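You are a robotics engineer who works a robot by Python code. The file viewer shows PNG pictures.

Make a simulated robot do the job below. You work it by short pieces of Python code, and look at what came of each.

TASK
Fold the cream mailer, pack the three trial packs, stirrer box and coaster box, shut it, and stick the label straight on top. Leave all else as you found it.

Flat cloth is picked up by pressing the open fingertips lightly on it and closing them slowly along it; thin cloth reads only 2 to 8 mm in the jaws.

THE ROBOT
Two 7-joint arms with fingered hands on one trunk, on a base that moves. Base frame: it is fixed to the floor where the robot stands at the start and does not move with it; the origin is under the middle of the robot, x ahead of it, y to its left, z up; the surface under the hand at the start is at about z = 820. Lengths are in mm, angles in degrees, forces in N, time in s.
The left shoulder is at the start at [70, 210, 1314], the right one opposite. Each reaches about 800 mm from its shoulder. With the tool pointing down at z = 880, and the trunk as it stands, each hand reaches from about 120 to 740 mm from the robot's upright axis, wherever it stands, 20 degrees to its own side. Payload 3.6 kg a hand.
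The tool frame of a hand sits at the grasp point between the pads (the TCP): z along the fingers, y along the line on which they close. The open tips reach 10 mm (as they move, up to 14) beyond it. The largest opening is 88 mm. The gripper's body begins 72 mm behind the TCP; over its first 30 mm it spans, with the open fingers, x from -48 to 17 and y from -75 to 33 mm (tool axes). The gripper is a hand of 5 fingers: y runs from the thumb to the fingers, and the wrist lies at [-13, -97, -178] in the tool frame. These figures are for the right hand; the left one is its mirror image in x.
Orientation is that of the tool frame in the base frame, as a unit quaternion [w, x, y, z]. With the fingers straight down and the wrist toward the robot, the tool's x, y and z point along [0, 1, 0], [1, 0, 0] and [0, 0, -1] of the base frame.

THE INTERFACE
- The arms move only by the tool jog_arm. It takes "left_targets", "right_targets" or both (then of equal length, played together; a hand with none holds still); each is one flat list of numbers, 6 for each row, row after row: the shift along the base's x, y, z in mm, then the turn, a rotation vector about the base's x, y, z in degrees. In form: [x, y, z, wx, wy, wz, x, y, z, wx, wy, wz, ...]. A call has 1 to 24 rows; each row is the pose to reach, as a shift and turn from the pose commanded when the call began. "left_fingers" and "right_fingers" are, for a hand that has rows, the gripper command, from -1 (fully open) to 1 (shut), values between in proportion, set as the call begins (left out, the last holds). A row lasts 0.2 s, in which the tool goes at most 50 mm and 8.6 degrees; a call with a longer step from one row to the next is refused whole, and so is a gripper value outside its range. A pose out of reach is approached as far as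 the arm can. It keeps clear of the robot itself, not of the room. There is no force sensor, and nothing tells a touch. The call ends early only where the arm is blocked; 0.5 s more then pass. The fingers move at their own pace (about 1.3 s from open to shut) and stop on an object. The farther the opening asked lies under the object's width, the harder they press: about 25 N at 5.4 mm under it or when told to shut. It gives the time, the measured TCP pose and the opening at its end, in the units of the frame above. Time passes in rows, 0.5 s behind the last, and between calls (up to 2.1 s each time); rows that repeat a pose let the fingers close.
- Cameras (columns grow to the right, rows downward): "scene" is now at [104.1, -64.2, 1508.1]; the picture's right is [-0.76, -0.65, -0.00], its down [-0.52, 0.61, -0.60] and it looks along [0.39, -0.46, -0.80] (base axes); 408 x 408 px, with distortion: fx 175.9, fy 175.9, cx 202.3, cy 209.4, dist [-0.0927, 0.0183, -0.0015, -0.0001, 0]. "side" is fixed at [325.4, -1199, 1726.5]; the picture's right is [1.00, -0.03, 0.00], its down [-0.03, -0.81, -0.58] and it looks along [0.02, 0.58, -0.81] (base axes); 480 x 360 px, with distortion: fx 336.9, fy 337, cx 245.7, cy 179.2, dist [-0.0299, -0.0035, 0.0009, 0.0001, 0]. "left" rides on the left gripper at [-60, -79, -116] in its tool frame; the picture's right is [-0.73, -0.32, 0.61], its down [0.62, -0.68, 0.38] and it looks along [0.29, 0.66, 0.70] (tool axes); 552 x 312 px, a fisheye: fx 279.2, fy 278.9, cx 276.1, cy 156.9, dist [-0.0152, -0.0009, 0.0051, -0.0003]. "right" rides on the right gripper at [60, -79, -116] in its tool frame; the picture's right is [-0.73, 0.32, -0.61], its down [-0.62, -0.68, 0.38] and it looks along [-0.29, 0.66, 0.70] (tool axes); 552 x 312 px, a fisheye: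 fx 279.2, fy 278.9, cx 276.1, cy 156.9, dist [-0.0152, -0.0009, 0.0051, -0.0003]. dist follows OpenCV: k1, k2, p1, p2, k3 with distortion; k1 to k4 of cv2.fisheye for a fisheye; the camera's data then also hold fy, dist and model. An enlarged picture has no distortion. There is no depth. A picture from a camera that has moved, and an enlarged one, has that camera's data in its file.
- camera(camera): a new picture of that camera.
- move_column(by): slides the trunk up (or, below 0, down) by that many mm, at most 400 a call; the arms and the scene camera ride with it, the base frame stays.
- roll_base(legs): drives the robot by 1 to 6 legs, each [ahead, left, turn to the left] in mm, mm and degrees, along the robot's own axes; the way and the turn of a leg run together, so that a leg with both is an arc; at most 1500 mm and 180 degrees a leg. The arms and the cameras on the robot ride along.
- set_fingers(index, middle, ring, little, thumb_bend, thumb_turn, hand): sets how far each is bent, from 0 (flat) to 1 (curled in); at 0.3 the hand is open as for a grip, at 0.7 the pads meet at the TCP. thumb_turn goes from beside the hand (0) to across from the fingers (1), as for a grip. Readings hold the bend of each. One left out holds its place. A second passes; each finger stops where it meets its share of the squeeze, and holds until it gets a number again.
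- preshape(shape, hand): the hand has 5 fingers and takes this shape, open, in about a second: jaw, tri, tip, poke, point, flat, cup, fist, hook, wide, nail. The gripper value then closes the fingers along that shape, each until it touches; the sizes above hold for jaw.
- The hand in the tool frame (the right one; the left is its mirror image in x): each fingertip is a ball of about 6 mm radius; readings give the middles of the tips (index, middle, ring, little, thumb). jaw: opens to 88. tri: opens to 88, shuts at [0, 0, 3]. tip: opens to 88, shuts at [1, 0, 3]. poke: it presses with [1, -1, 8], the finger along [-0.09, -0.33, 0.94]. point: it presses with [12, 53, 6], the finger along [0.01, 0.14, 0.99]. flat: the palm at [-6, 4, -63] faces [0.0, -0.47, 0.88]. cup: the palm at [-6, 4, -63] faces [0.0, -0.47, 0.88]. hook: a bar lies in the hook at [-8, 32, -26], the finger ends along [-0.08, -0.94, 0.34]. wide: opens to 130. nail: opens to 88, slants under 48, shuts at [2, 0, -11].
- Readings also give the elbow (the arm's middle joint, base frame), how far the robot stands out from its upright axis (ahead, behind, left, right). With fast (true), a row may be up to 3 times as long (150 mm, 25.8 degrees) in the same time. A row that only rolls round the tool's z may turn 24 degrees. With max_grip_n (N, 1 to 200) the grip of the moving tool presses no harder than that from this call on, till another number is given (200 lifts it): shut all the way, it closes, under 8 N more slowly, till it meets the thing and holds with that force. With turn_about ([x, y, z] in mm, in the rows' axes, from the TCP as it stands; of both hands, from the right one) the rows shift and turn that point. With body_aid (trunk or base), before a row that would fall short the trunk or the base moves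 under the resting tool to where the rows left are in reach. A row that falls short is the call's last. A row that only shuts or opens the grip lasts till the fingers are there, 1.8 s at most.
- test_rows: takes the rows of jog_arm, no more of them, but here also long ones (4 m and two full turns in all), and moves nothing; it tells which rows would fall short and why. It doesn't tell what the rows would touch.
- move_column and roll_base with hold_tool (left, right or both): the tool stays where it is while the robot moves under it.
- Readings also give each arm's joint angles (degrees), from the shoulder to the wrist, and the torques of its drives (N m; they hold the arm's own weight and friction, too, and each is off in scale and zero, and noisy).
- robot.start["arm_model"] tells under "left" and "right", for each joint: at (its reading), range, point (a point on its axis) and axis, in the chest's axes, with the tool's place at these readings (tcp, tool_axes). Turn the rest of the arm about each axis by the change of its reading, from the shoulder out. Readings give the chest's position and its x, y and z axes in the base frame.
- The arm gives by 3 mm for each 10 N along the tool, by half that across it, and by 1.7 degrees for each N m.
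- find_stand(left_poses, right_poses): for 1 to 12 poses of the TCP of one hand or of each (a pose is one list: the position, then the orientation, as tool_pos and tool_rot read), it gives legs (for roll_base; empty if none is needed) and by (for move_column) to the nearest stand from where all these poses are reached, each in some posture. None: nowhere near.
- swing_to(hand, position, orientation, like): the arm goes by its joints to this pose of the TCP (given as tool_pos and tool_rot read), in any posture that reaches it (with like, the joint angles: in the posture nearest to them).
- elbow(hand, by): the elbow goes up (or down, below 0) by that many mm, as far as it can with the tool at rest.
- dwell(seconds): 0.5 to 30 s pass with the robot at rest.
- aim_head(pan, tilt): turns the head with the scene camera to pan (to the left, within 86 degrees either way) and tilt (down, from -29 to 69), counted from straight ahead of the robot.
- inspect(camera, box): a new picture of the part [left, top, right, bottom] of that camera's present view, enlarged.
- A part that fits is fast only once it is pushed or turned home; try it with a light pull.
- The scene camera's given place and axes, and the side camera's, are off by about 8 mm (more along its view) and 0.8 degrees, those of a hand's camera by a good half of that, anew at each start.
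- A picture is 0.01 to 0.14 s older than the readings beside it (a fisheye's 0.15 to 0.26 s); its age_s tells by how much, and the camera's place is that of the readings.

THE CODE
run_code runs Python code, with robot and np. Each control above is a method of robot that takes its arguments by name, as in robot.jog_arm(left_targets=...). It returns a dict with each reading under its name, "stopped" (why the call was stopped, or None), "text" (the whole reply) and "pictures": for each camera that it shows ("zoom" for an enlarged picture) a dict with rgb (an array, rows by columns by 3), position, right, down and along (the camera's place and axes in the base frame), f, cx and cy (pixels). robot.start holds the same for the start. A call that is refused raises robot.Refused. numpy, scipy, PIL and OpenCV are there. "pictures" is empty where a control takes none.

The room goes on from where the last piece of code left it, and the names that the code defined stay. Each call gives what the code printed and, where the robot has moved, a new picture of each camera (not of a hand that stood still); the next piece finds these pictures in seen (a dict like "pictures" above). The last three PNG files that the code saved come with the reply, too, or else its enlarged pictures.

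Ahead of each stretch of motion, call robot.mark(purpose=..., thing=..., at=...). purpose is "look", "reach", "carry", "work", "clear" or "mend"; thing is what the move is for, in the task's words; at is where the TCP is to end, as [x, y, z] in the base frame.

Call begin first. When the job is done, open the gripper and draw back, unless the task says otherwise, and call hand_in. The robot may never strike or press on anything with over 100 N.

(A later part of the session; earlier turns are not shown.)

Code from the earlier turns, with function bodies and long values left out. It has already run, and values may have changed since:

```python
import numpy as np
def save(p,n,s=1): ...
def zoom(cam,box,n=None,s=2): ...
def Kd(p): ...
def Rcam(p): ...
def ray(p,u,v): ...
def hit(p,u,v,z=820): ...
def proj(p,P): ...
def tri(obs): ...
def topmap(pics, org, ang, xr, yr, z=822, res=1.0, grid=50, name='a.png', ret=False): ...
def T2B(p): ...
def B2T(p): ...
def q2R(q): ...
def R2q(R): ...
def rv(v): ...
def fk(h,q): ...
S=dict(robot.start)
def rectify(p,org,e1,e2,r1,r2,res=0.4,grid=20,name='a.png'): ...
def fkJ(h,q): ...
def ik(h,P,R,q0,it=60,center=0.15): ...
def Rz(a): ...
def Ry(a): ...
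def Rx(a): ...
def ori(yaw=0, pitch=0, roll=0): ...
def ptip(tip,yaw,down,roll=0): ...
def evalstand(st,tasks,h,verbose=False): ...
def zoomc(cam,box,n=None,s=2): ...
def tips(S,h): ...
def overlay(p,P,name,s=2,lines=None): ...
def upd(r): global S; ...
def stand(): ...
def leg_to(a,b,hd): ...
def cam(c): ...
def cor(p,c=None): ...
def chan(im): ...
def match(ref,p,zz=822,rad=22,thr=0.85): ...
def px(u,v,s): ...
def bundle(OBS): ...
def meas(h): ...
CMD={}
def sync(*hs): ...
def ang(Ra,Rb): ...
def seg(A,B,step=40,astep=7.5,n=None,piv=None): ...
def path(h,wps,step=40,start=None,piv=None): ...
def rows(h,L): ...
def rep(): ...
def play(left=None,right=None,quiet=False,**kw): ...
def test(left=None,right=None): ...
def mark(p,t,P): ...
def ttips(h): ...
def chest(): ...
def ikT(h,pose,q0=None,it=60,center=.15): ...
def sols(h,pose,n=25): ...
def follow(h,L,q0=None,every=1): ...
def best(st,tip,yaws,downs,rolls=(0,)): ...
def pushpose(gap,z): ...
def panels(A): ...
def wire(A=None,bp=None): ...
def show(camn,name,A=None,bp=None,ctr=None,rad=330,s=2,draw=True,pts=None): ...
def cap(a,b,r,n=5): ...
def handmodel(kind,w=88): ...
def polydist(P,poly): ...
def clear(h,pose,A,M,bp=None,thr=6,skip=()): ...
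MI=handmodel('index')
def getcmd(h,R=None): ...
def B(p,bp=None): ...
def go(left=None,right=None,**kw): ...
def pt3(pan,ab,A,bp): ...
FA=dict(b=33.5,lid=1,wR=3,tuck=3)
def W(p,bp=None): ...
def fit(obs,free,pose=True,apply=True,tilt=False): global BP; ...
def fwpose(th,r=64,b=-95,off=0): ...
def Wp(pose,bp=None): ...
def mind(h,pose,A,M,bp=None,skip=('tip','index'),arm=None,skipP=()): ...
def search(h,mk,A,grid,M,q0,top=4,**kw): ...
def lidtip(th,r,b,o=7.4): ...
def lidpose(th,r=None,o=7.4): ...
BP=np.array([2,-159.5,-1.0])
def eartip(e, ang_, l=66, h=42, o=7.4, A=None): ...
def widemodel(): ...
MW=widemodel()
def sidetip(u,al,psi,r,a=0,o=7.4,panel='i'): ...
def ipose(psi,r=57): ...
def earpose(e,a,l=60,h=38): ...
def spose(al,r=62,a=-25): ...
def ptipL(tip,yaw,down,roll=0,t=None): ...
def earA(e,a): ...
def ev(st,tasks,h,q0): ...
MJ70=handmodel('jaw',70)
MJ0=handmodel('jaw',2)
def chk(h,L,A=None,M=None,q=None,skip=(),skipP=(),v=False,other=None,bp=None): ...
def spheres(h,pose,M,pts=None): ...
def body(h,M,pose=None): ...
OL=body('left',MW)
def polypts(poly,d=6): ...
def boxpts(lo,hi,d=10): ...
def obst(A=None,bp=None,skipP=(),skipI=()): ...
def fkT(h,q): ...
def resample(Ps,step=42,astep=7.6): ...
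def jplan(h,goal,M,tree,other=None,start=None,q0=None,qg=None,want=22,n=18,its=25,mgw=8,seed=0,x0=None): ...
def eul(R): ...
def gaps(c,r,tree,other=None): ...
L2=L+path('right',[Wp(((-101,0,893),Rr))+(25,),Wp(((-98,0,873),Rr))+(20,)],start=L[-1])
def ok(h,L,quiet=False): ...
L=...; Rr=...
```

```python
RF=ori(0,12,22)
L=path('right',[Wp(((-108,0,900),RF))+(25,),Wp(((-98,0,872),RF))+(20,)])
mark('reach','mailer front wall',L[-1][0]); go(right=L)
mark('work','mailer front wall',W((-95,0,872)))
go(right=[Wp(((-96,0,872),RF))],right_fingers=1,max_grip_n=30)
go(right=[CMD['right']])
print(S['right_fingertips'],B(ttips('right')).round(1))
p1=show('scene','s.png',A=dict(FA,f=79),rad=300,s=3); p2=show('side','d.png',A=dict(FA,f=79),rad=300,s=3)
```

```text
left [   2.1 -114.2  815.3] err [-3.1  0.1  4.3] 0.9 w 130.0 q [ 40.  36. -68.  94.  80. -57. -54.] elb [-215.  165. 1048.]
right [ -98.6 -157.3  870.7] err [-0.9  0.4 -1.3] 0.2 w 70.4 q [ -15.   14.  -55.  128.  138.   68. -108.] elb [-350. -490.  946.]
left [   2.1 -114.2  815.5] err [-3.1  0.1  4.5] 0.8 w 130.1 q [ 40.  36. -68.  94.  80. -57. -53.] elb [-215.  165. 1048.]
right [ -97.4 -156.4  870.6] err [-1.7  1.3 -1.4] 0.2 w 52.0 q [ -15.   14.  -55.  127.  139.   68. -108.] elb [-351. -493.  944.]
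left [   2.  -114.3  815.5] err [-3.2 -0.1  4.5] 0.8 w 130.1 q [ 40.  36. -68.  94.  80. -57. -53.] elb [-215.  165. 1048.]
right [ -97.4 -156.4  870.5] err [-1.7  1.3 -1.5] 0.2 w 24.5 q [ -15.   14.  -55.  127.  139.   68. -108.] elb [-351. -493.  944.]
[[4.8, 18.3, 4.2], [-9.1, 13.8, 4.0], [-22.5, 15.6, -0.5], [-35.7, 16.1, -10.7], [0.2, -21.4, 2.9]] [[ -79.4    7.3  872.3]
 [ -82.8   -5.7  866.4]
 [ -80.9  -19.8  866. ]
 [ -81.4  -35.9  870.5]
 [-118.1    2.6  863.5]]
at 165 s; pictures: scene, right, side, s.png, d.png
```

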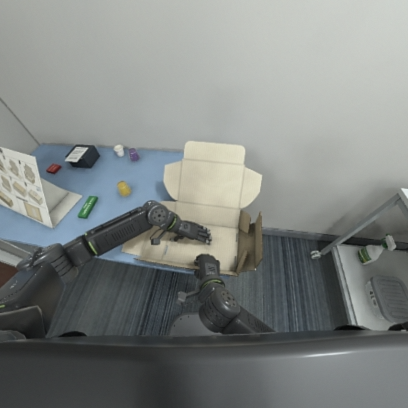

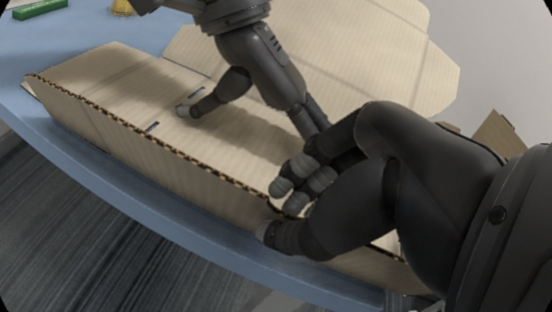

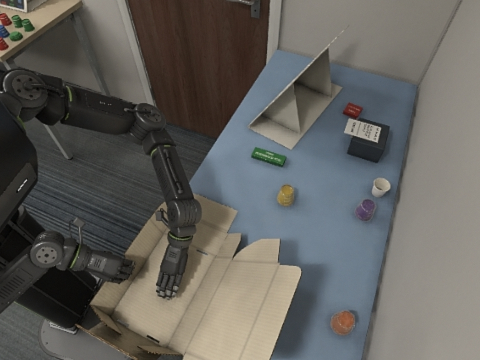

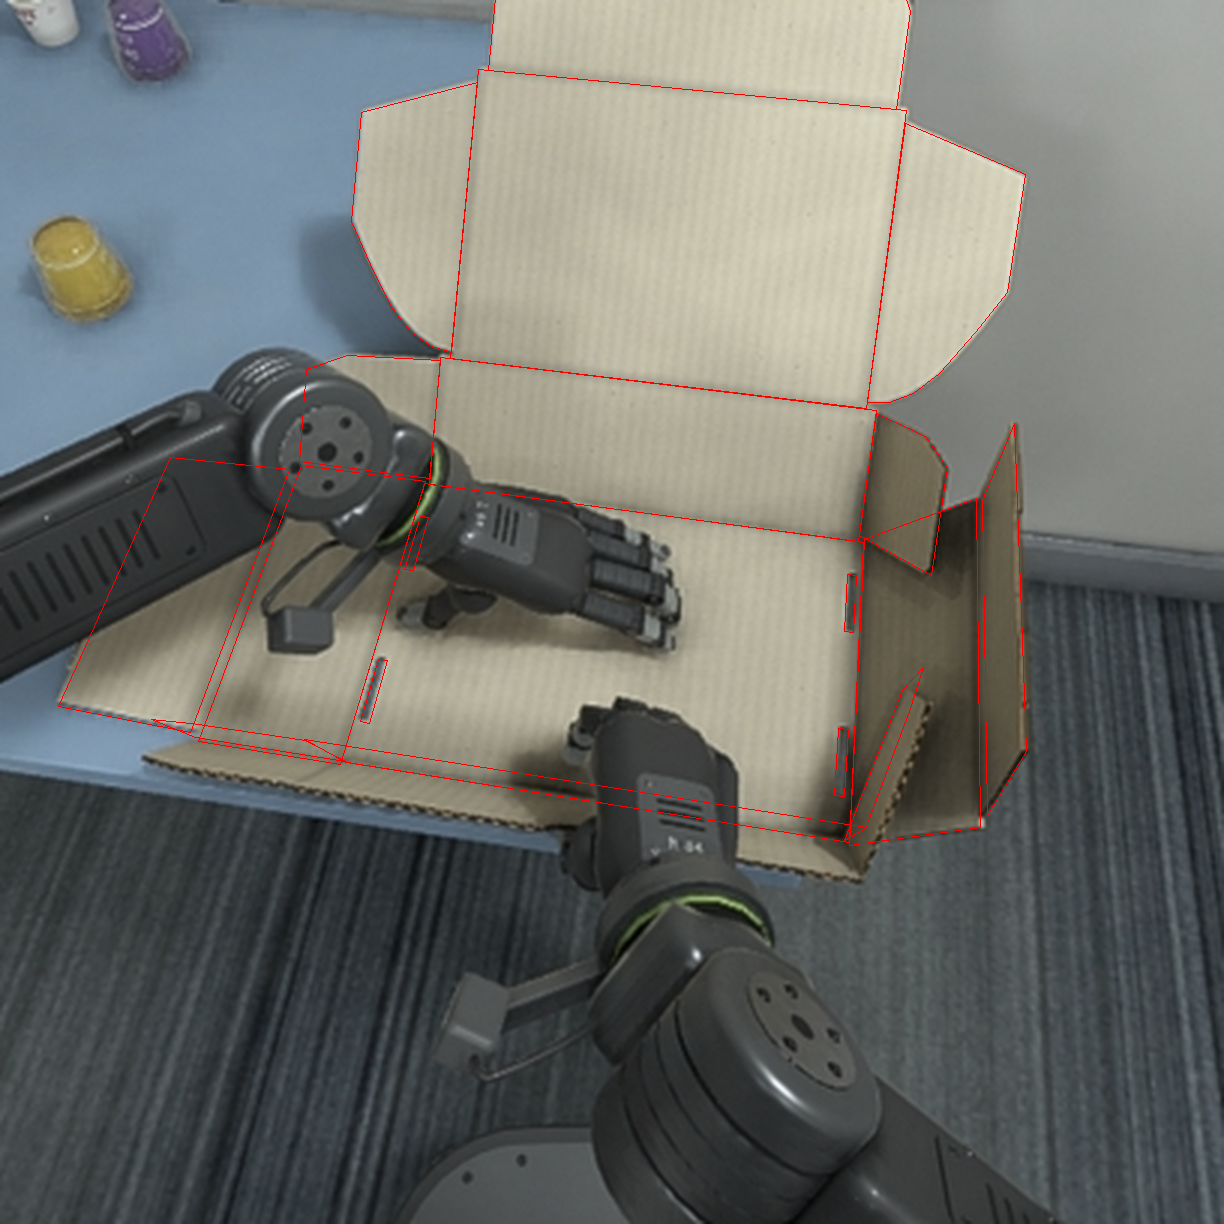

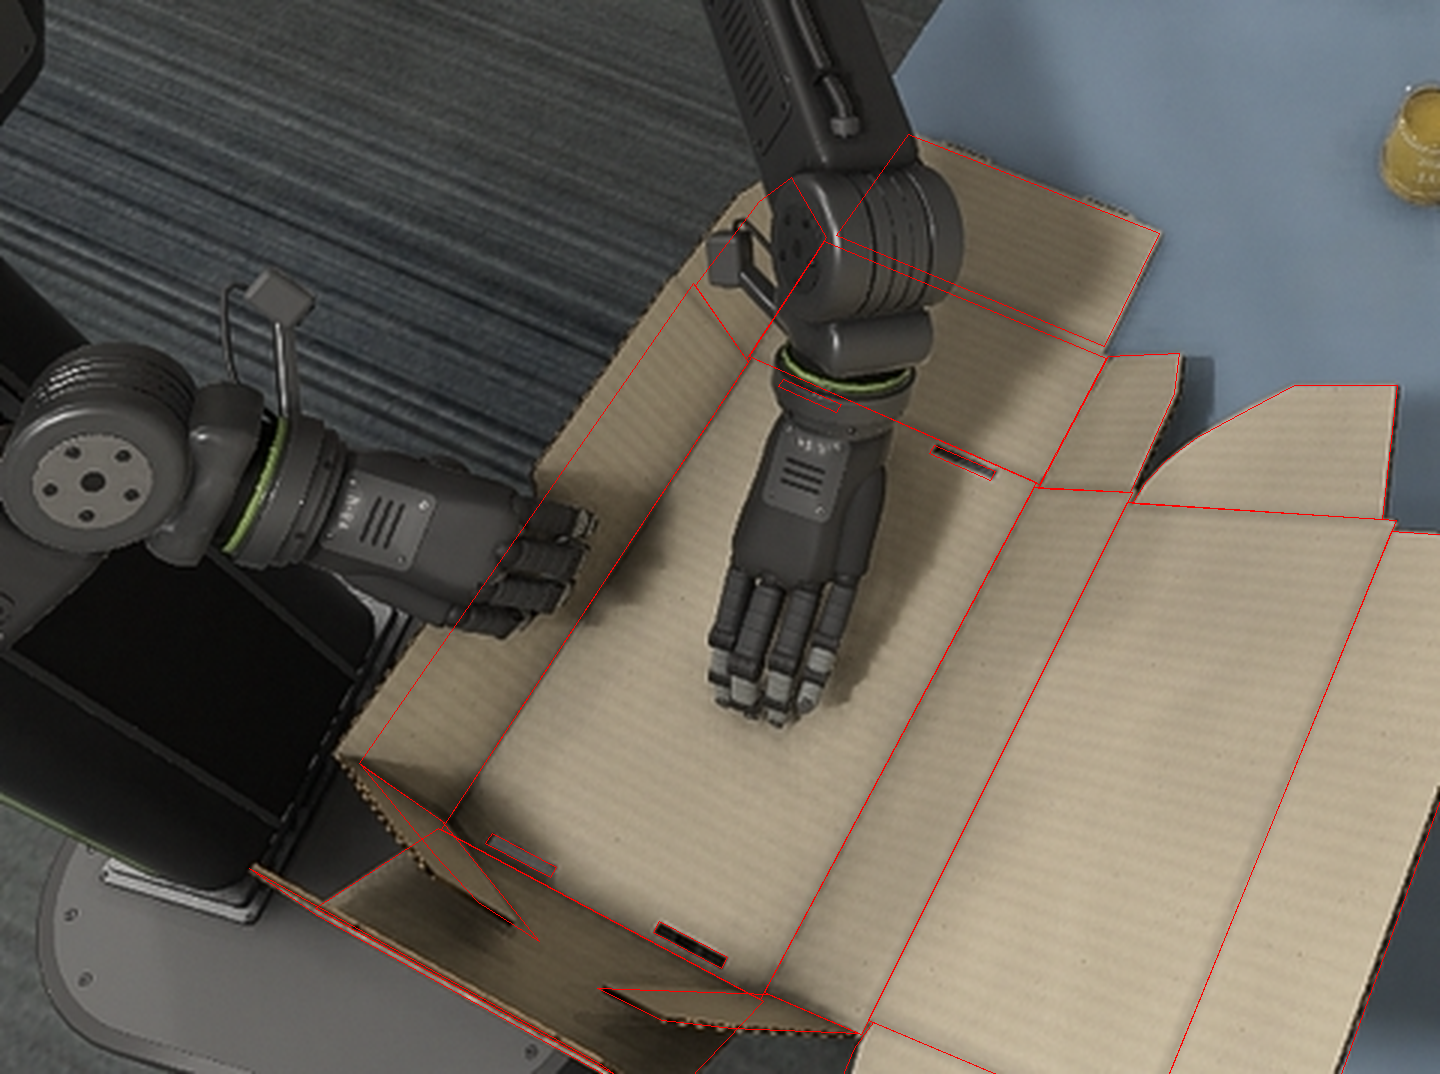

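```python
r=robot.camera(camera='right'); print(r['text'][:1500]); upd(r); rep()
p1=show('scene','s.png',A=dict(FA,f=79),rad=300,s=3); p2=show('side','d.png',A=dict(FA,f=79),rad=300,s=3); p3=show('right','r.png',A=dict(FA,f=79))
```

```text
taken
left [   2.  -114.3  815.5] err [-3.2 -0.1  4.5] 0.8 w 130.1 q [ 40.  36. -68.  94.  80. -57. -53.] elb [-215.  165. 1048.]
right [ -97.4 -156.4  870.5] err [-1.7  1.3 -1.5] 0.2 w 24.5 q [ -15.   14.  -55.  127.  139.   68. -108.] elb [-351. -493.  944.]
at 165 s; pictures: s.png, d.png, r.png
```

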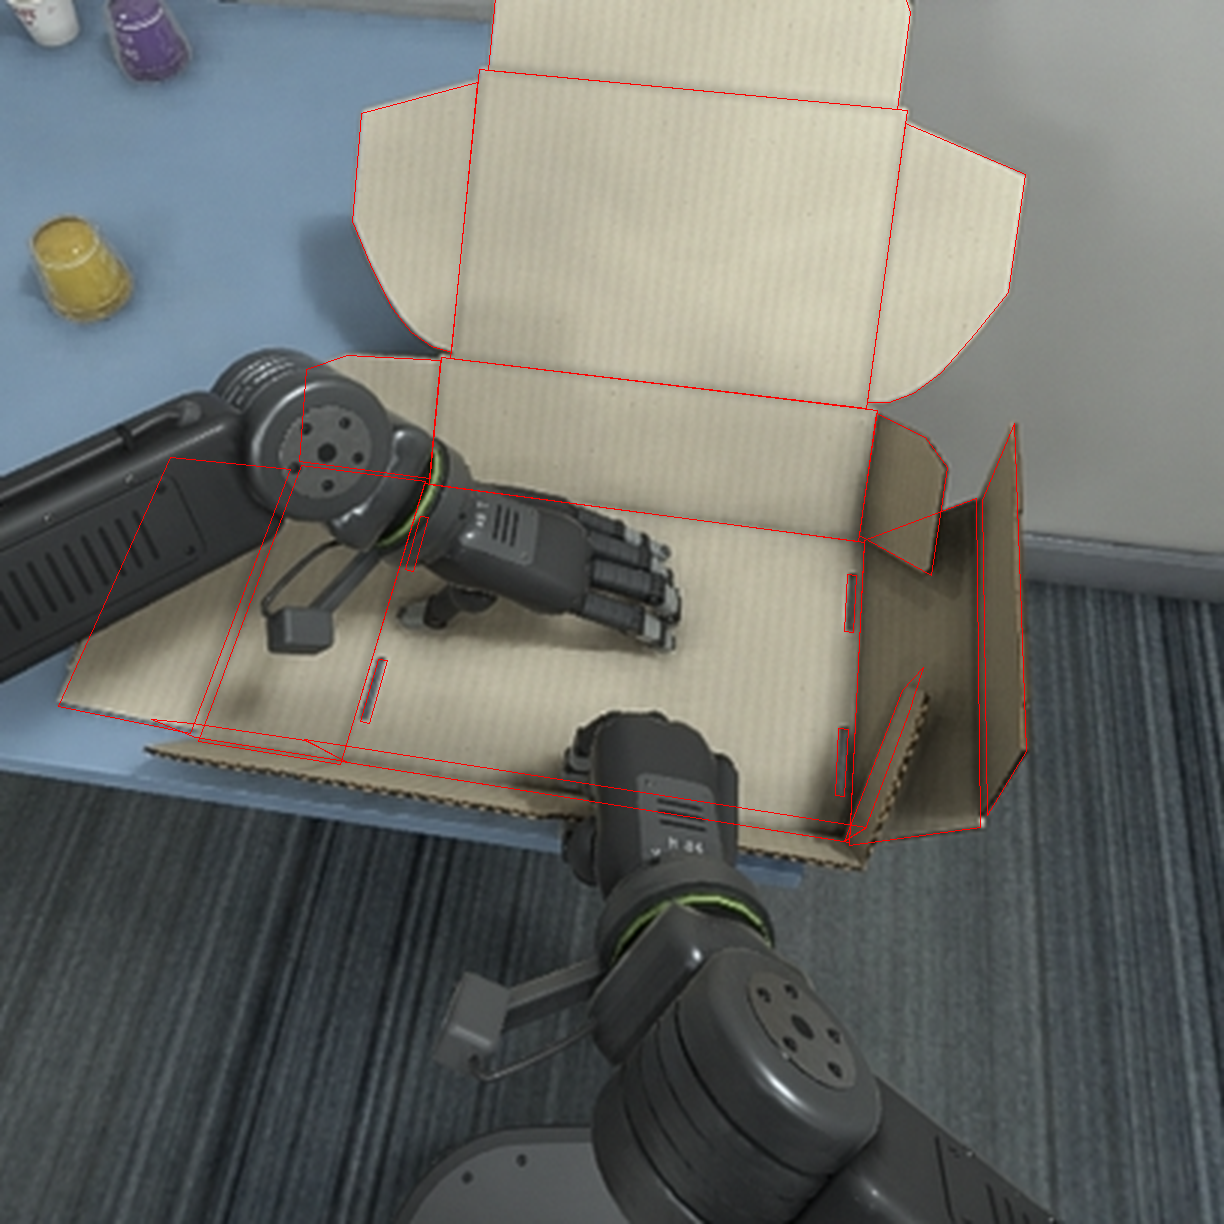

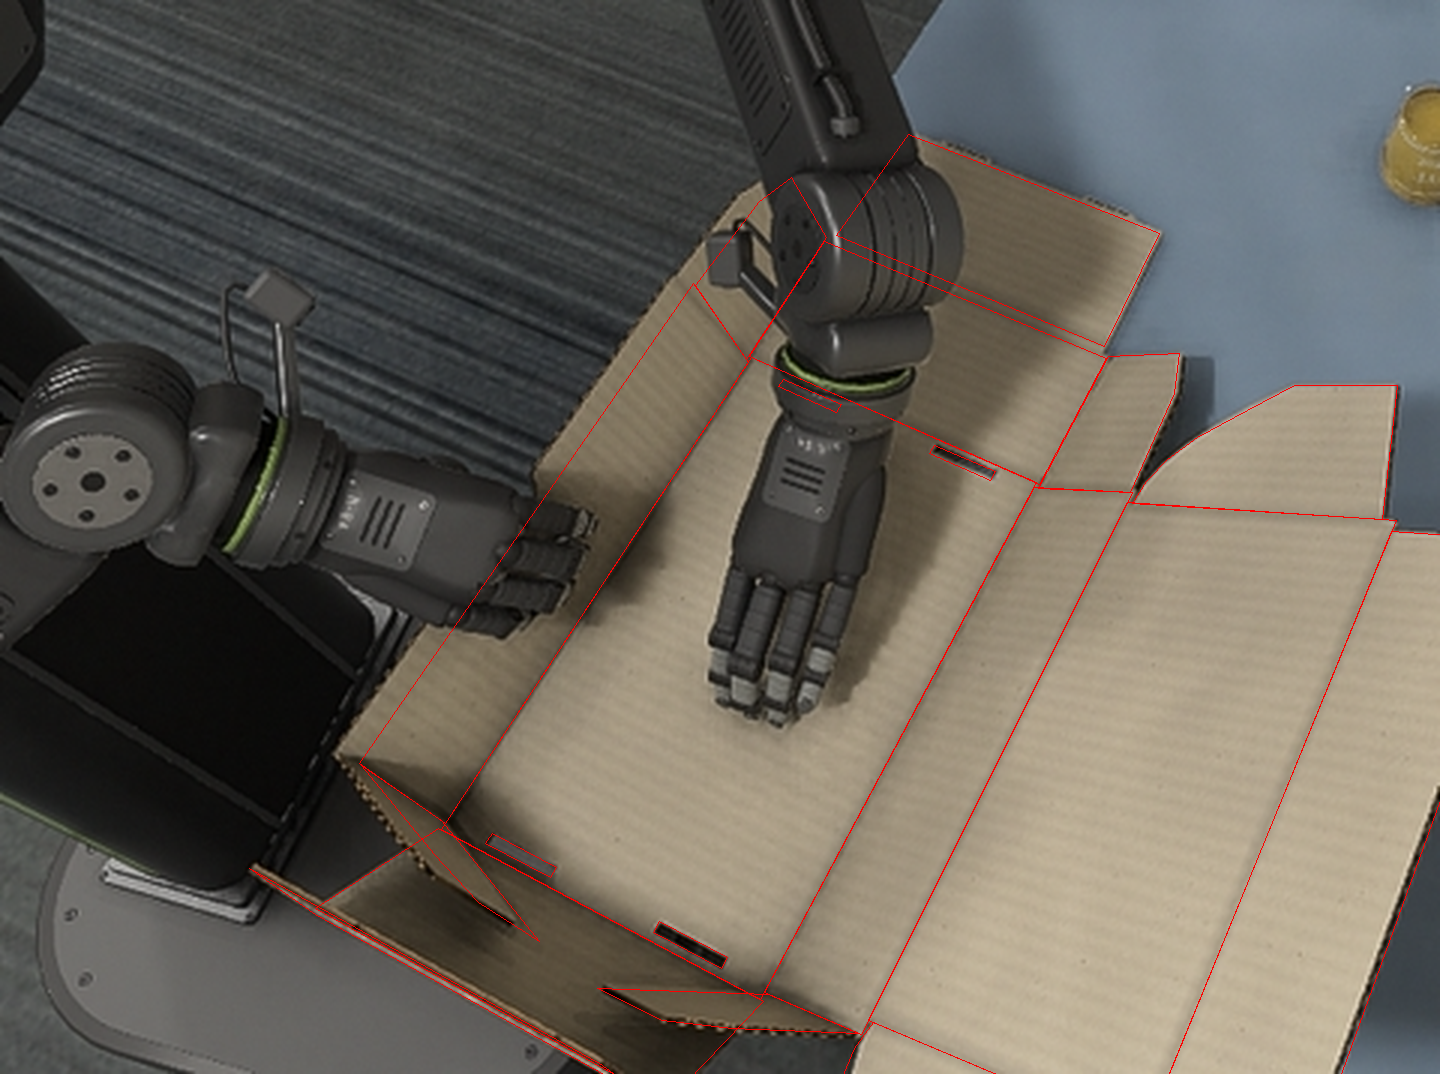

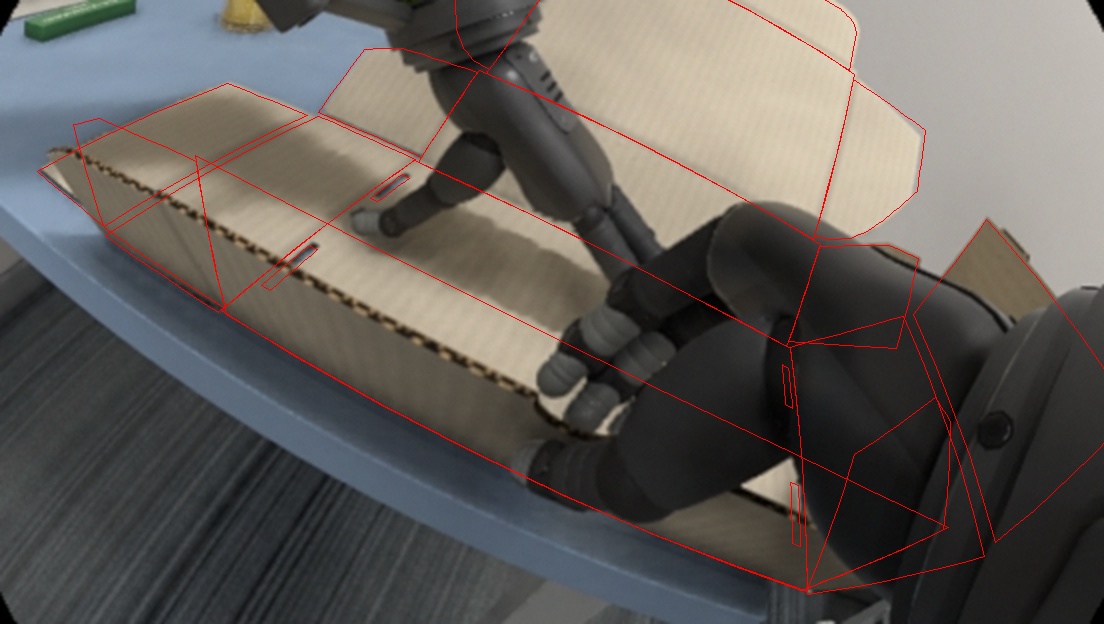

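```python
L=path('right',[Wp(((-86,0,876),RF))+(4,),Wp(((-76,0,877),RF))+(4,)])
mark('work','mailer front wall',L[-1][0]); go(right=L)
print(S['right_fingertips'],B(ttips('right')).round(1))
p1=show('scene','s.png',A=dict(FA,f=88),rad=300,s=3); p2=show('side','d.png',A=dict(FA,f=88),rad=300,s=3); p3=show('right','r.png',A=dict(FA,f=88))
```

```text
left [   3.8 -114.4  816.7] err [-1.4 -0.2  5.7] 0.8 w 129.5 q [ 40.  36. -68.  94.  80. -57. -53.] elb [-215.  168. 1048.]
right [ -76.6 -156.8  874.4] err [-0.9  1.2 -2.6] 0.1 w 0.0 q [ -12.   14.  -53.  127.  143.   68. -110.] elb [-333. -487.  943.]
[[5.3, 0.0, 3.5], [-10.0, -0.9, 4.0], [-22.8, -0.8, 0.8], [-36.0, -0.8, -9.3], [1.0, -10.0, 1.8]] [[-76.7   7.4 873.2]
 [-76.2  -6.6 866.9]
 [-75.7 -19.7 865.2]
 [-76.6 -35.7 869.5]
 [-86.4   2.8 871.1]]
at 166 s; pictures: scene, right, side, s.png, d.png, r.png
```

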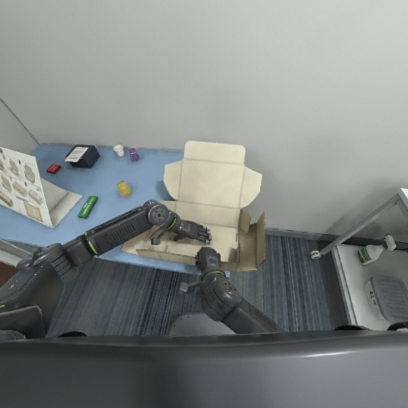

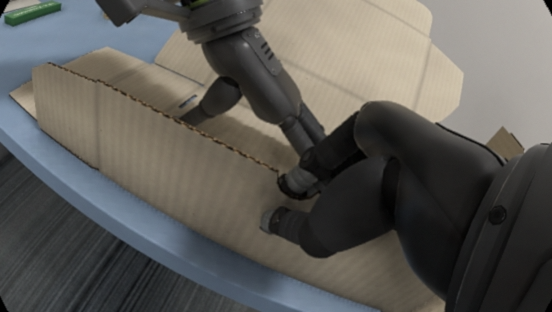

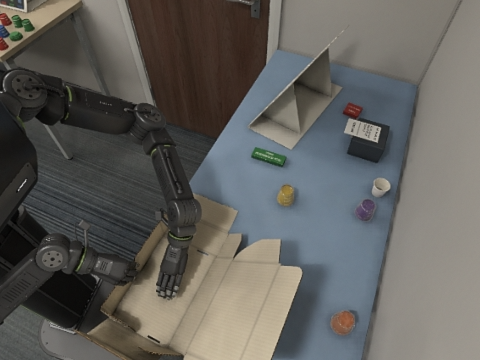

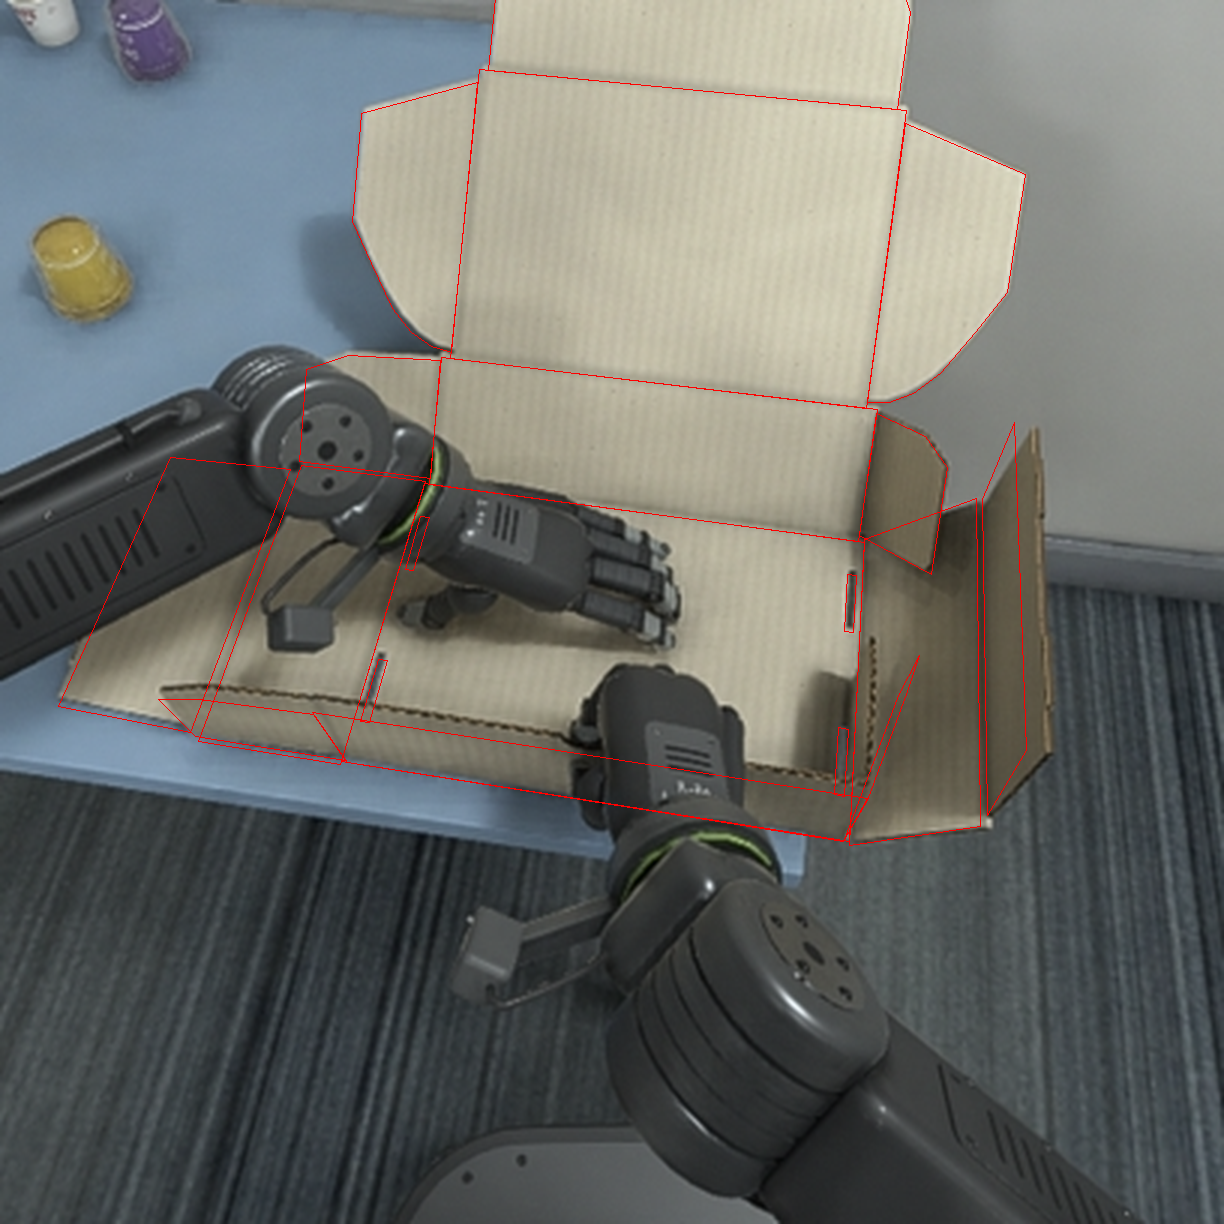

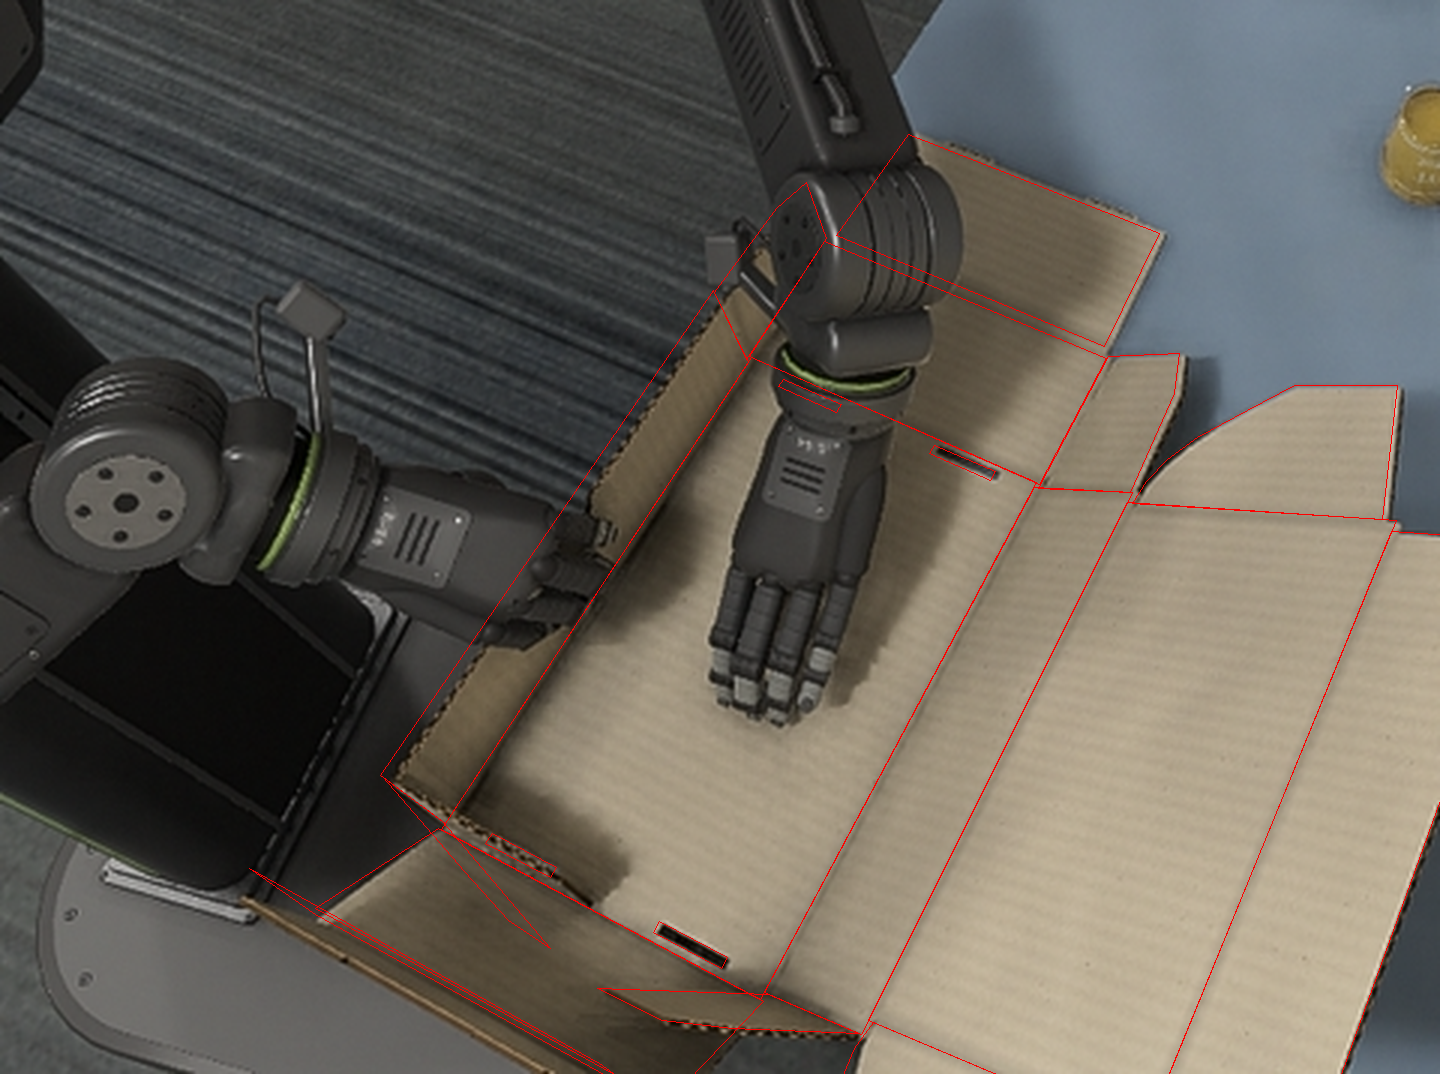

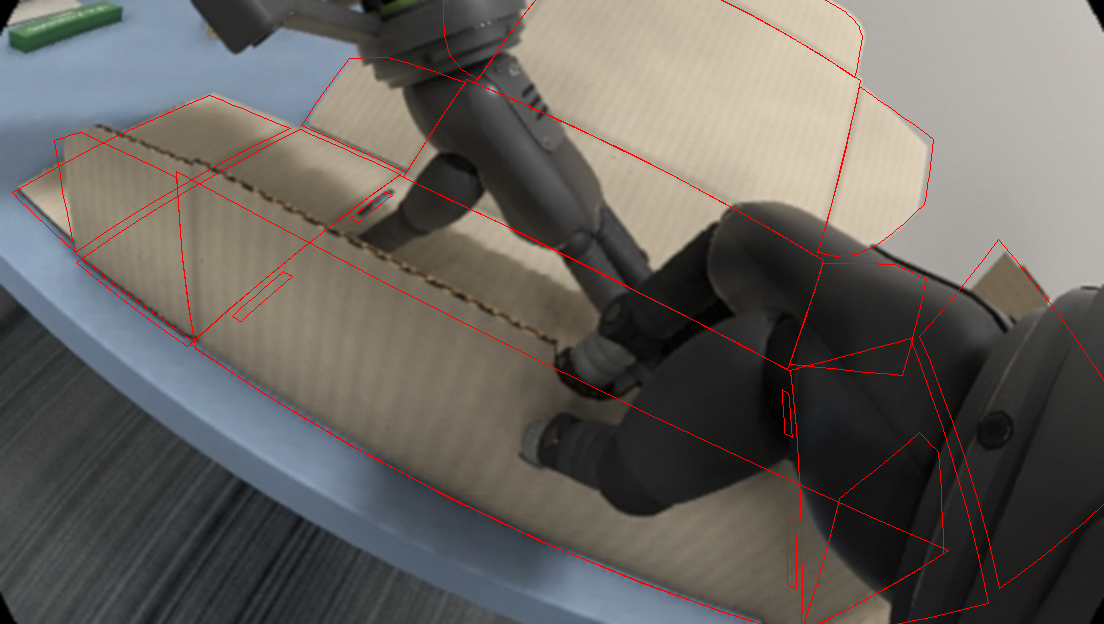

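```python
L=path('right',[Wp(((-82,0,870),RF))+(4,)])
mark('work','mailer front wall',L[-1][0]); go(right=L)
print(S['right_fingertips'],B(ttips('right')).round(1))
FA.update(f=88,fR=86,sR=45,iR=41)
p1=show('scene','s.png',rad=300,s=3); p2=show('side','d.png',rad=300,s=3); p3=show('right','r.png')
```

```text
left [   4.5 -114.6  816.9] err [-0.7 -0.4  5.9] 0.8 w 129.7 q [ 40.  36. -68.  94.  80. -57. -53.] elb [-215.  163. 1048.]
right [ -81.8 -157.   873. ] err [-0.1  0.9  3. ] 0.4 w 0.0 q [ -13.   14.  -54.  127.  142.   68. -109.] elb [-340. -491.  946.]
[[5.3, 0.0, 3.5], [-8.7, 0.3, 3.3], [-23.5, 0.0, 0.9], [-36.0, -0.8, -9.3], [1.4, -9.5, 0.4]] [[-81.8   7.1 871.8]
 [-80.4  -5.9 866.9]
 [-80.  -20.5 863.5]
 [-81.8 -36.  868. ]
 [-91.4   2.3 871.1]]
at 168 s; pictures: scene, right, side, s.png, d.png, r.png
```

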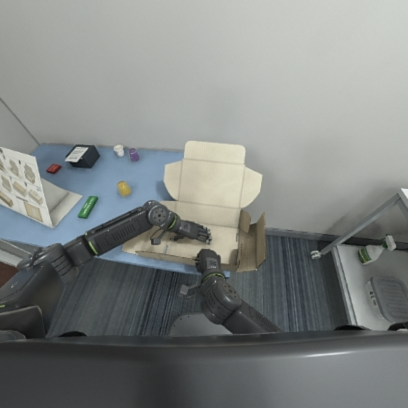

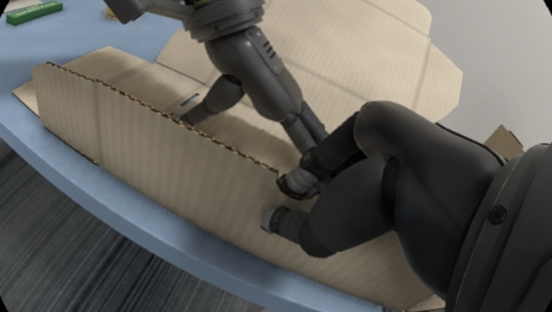

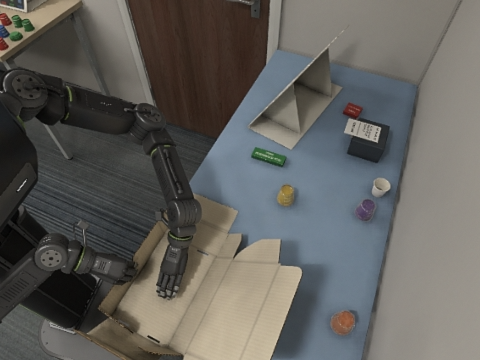

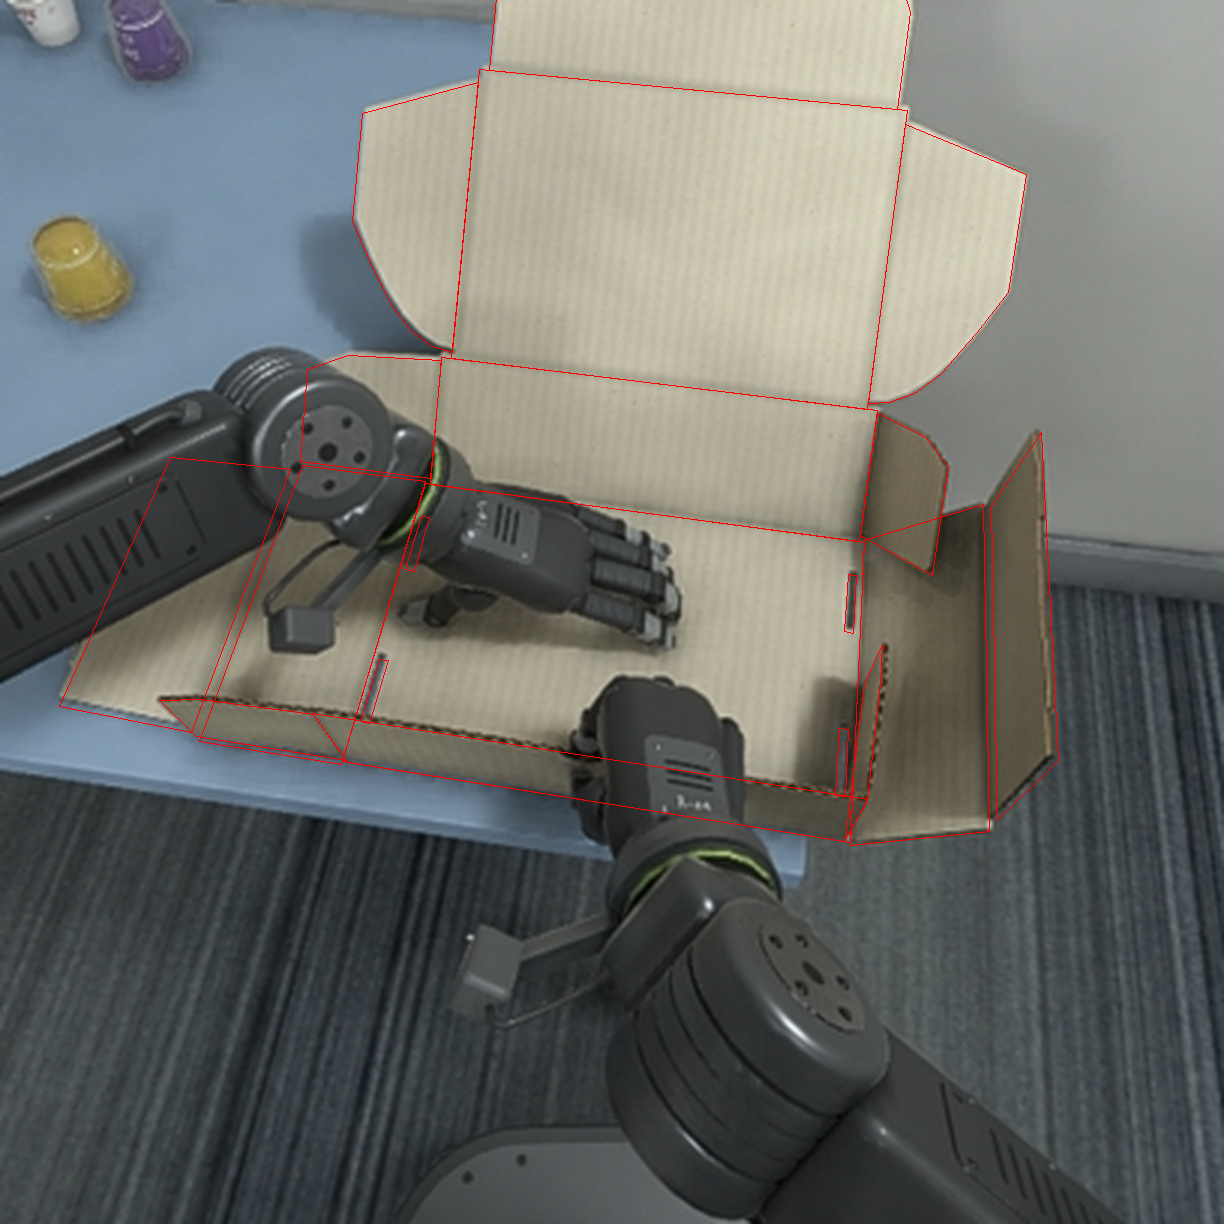

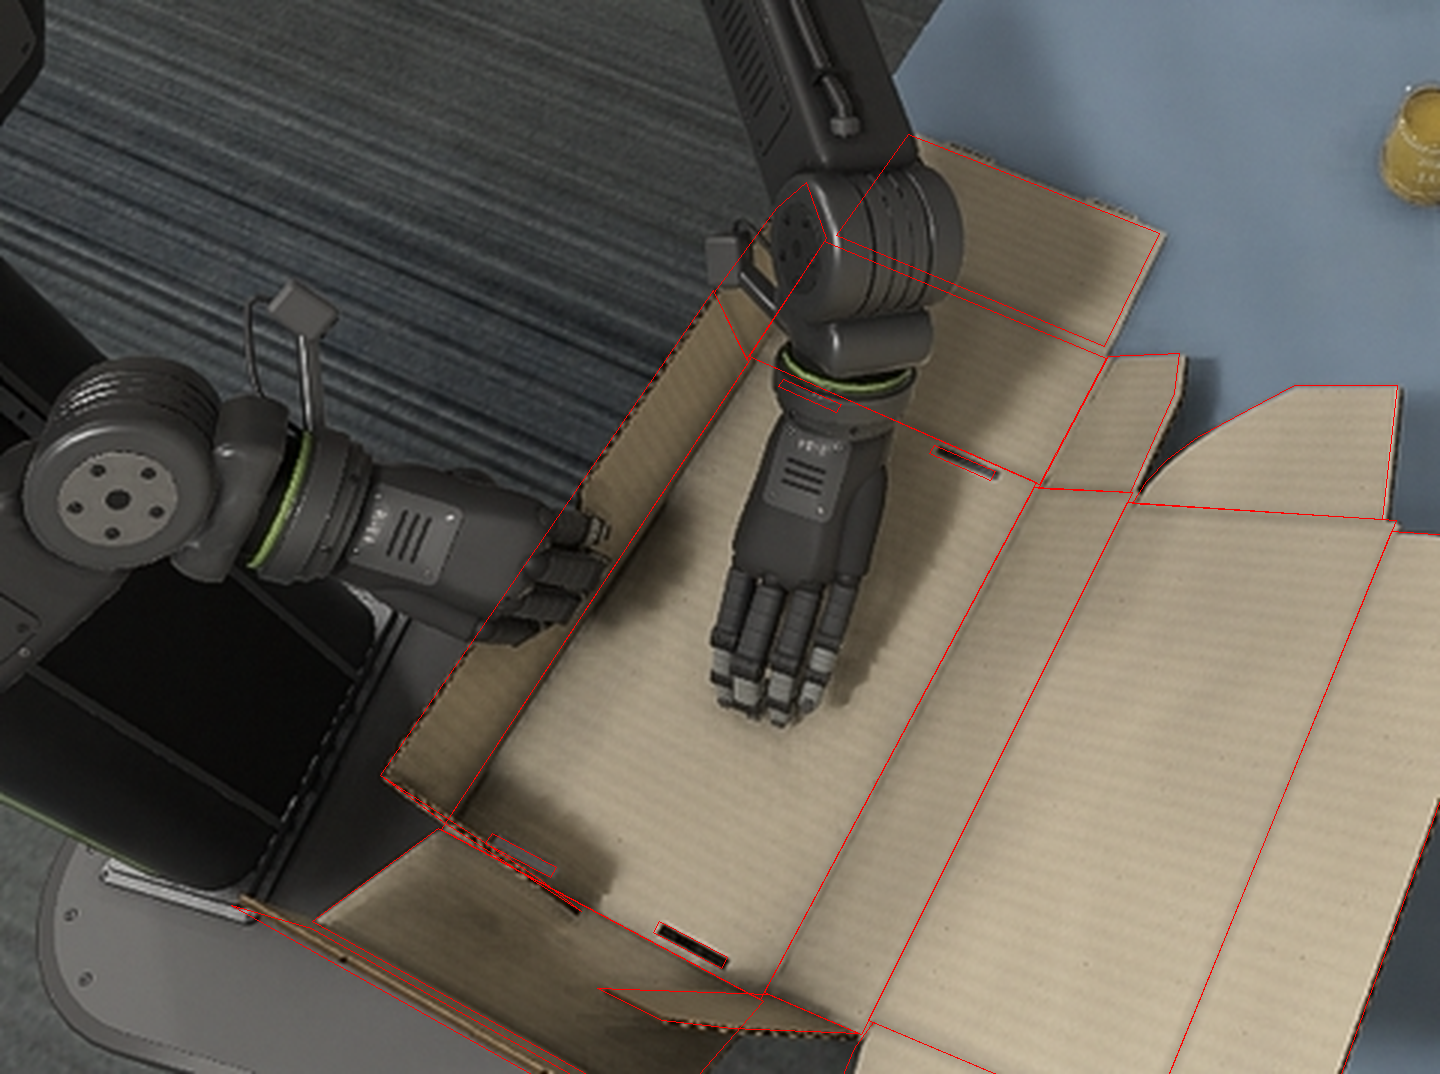

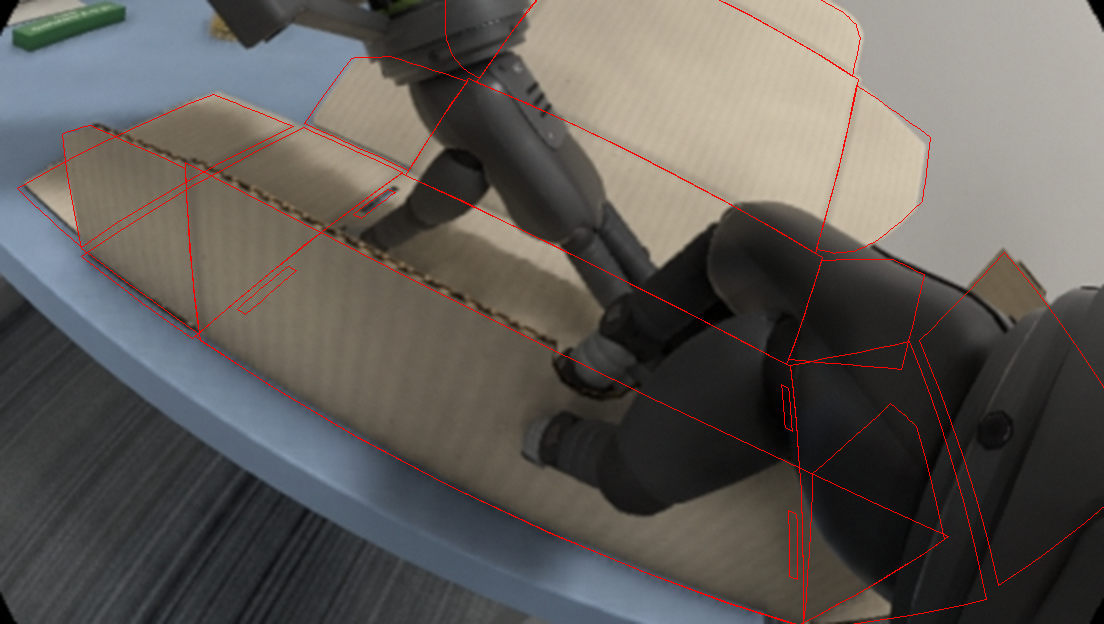

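```python
def auto(pics,free=(),A=None,use=None,it=3,R=7,tilt=False,pose=True,excl=None,apply=True):
    # edge-based refinement on outline edges given in use: list of (panel,(a,b),(a,b))
    global BP
    A0=dict(FA if A is None else A); n=6 if tilt else 3
    x0=np.r_[BP[:3],np.zeros(n-3),[A0.get(k,0) for k in free]].astype(float); x=x0.copy()
    def pts(x):
        A=dict(A0); A.update(zip(free,x[n:])); panels(A); T=panels.T; P=[];D=[]
        for pan,p,q,*zz in use:
            t=np.linspace(.1,.9,7)[:,None]; l=np.c_[np.array(p)*(1-t)+np.array(q)*t,np.full(7,821.7+(zz[0] if zz else 0))]
            l2=l+np.r_[np.array(q)-np.array(p),0]*.01
            f=lambda l:T2B(W(l@T[pan][0].T+T[pan][1],x[:n] if pose else BP)); P.append(f(l)); D.append(f(l2))
        return np.vstack(P),np.vstack(D),A
    return pts
A_,bp_=fit([(p2,3,[('iL',84,293.5,1164,234),('wL',303,192,1401,386),('wL',239,192,1298,385),('base',28,126.5,936,451),('base',64,126.5,998,475),('base',28,-126.5,657,928),('base',64,-126.5,726,963),('sR',-88,-211,321,921)]),
 (p1,3,[('iL',-81,293.5,62,702),('base',-28,126.5,383,655),('base',28,-126.5,849,630),('base',64,-126.5,852,573),('wR',303,-192,1026,174),('wL',303,192,364,111),('sR',-88,-211,990,828),('iR',-81,-293.5,1051,754),('iR',81,-293.5,1038,429),('fL',-147,212,162,698)])],['sR','iR','f','b','lid'],tilt=True)
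```

```text
BP [   2.1 -158.7   -0.7   -0.4    0.     0.2] {'sR': 45.8, 'iR': 41.4, 'f': 87.4, 'b': 42.8, 'lid': -2.4} res [ 2.  1. -0.  0. -0.  1. -1. -1. -1.  1.  2.  0.  1.  1. -2.  0. -1.  0.
  0.  1.  0. -0.  0. -1.  0. -0. -0. -0. -1. -0.  1.  1. -1.  0. -1. -0.]
at 168 s; pictures: none, as the robot has not moved
```

```python
OR=body('right',MJ0); TREE=obst()
def fLp(t,l=60,h=45,o=7.4):
    f=lambda v:float(np.interp(t,[0,130],v))
    return Wp(ptipL(eartip('fL',t,l,h,o),f([-50,-75]),f([28,30]),0))
ts=[-15]+list(range(0,131,13))
L=[fLp(t) for t in ts]
q=chk('left',L,A=[dict(FA,fL=max(t,0)) for t in ts],M=MI,skip=('tip',),other=OR)
for t,p in zip(ts,L): print(t,B(p[0]).round(),clear('left',p,dict(FA,fL=max(t,0)),MI,thr=10))
out=Wp(((-40,300,850),ori(-65,6,0)))
L=path('left',[Wp(((7,60,835),ori(-85)))+(20,),Wp(((5,200,850),ori(-80,2)))+(40,),out]); q=chk('left',L,M=MW,other=OR)
L2=path('left',[Wp(((-120,305,840),ori(-55,9,0))),fLp(-15)],start=out); chk('left',L2,M=MI,q=q)
```

```text
margin [27, 29, 32, 34, 37, 39, 35, 32, 30, 29, 29, 29] 
 clear [20, 5, 6, 8, 8, 9, 9, 9, 8, 7, 6, 5] 
 other [171, 173, 172, 169, 164, 158, 149, 139, 127, 114, 100, 87] 
 q [ 23.  58. -50. 103.  96. -52. -66.] elb [-321.  244. 1082.]
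-15 [-154.  251.  832.] []
0 [-138.  255.  832.] ['tip-fL -0', 'index-fL 5']
13 [-122.  257.  833.] ['tip-fL 0', 'index-fL 6']
26 [-106.  256.  834.] ['tip-fL -0', 'index-fL 8']
39 [-90. 252. 835.] ['tip-fL -0', 'index-fL 8']
52 [-77. 245. 836.] ['tip-fL -0', 'index-fL 9']
65 [-65. 235. 836.] ['tip-fL -0', 'index-fL 9']
78 [-56. 224. 837.] ['tip-fL -0', 'index-fL 9']
91 [-50. 212. 837.] ['tip-fL -0', 'index-fL 8']
104 [-46. 199. 838.] ['tip-fL -0', 'index-fL 7']
117 [-46. 187. 838.] ['tip-fL 0', 'index-fL 6']
130 [-49. 175. 838.] ['tip-fL 0', 'index-fL 5']
 margin [26, 26, 27, 26, 25, 24, 27, 29, 30] 
 clear [5, 17, 21, 25, 28, 31, 30, 31, 29] 
 other [51, 53, 65, 82, 107, 136, 163, 193, 226] 
 q [ 27.  69. -53.  91. 115. -51. -80.] elb [-337.  273. 1134.]
 margin [35, 41, 35, 33, 27] 
 clear [26, 26, 17, 1, 15]   
 q [-27.  83. -23. 117. 120. -16. -79.] elb [-416.  286. 1188.]
at 168 s; pictures: none, as the robot has not moved
```

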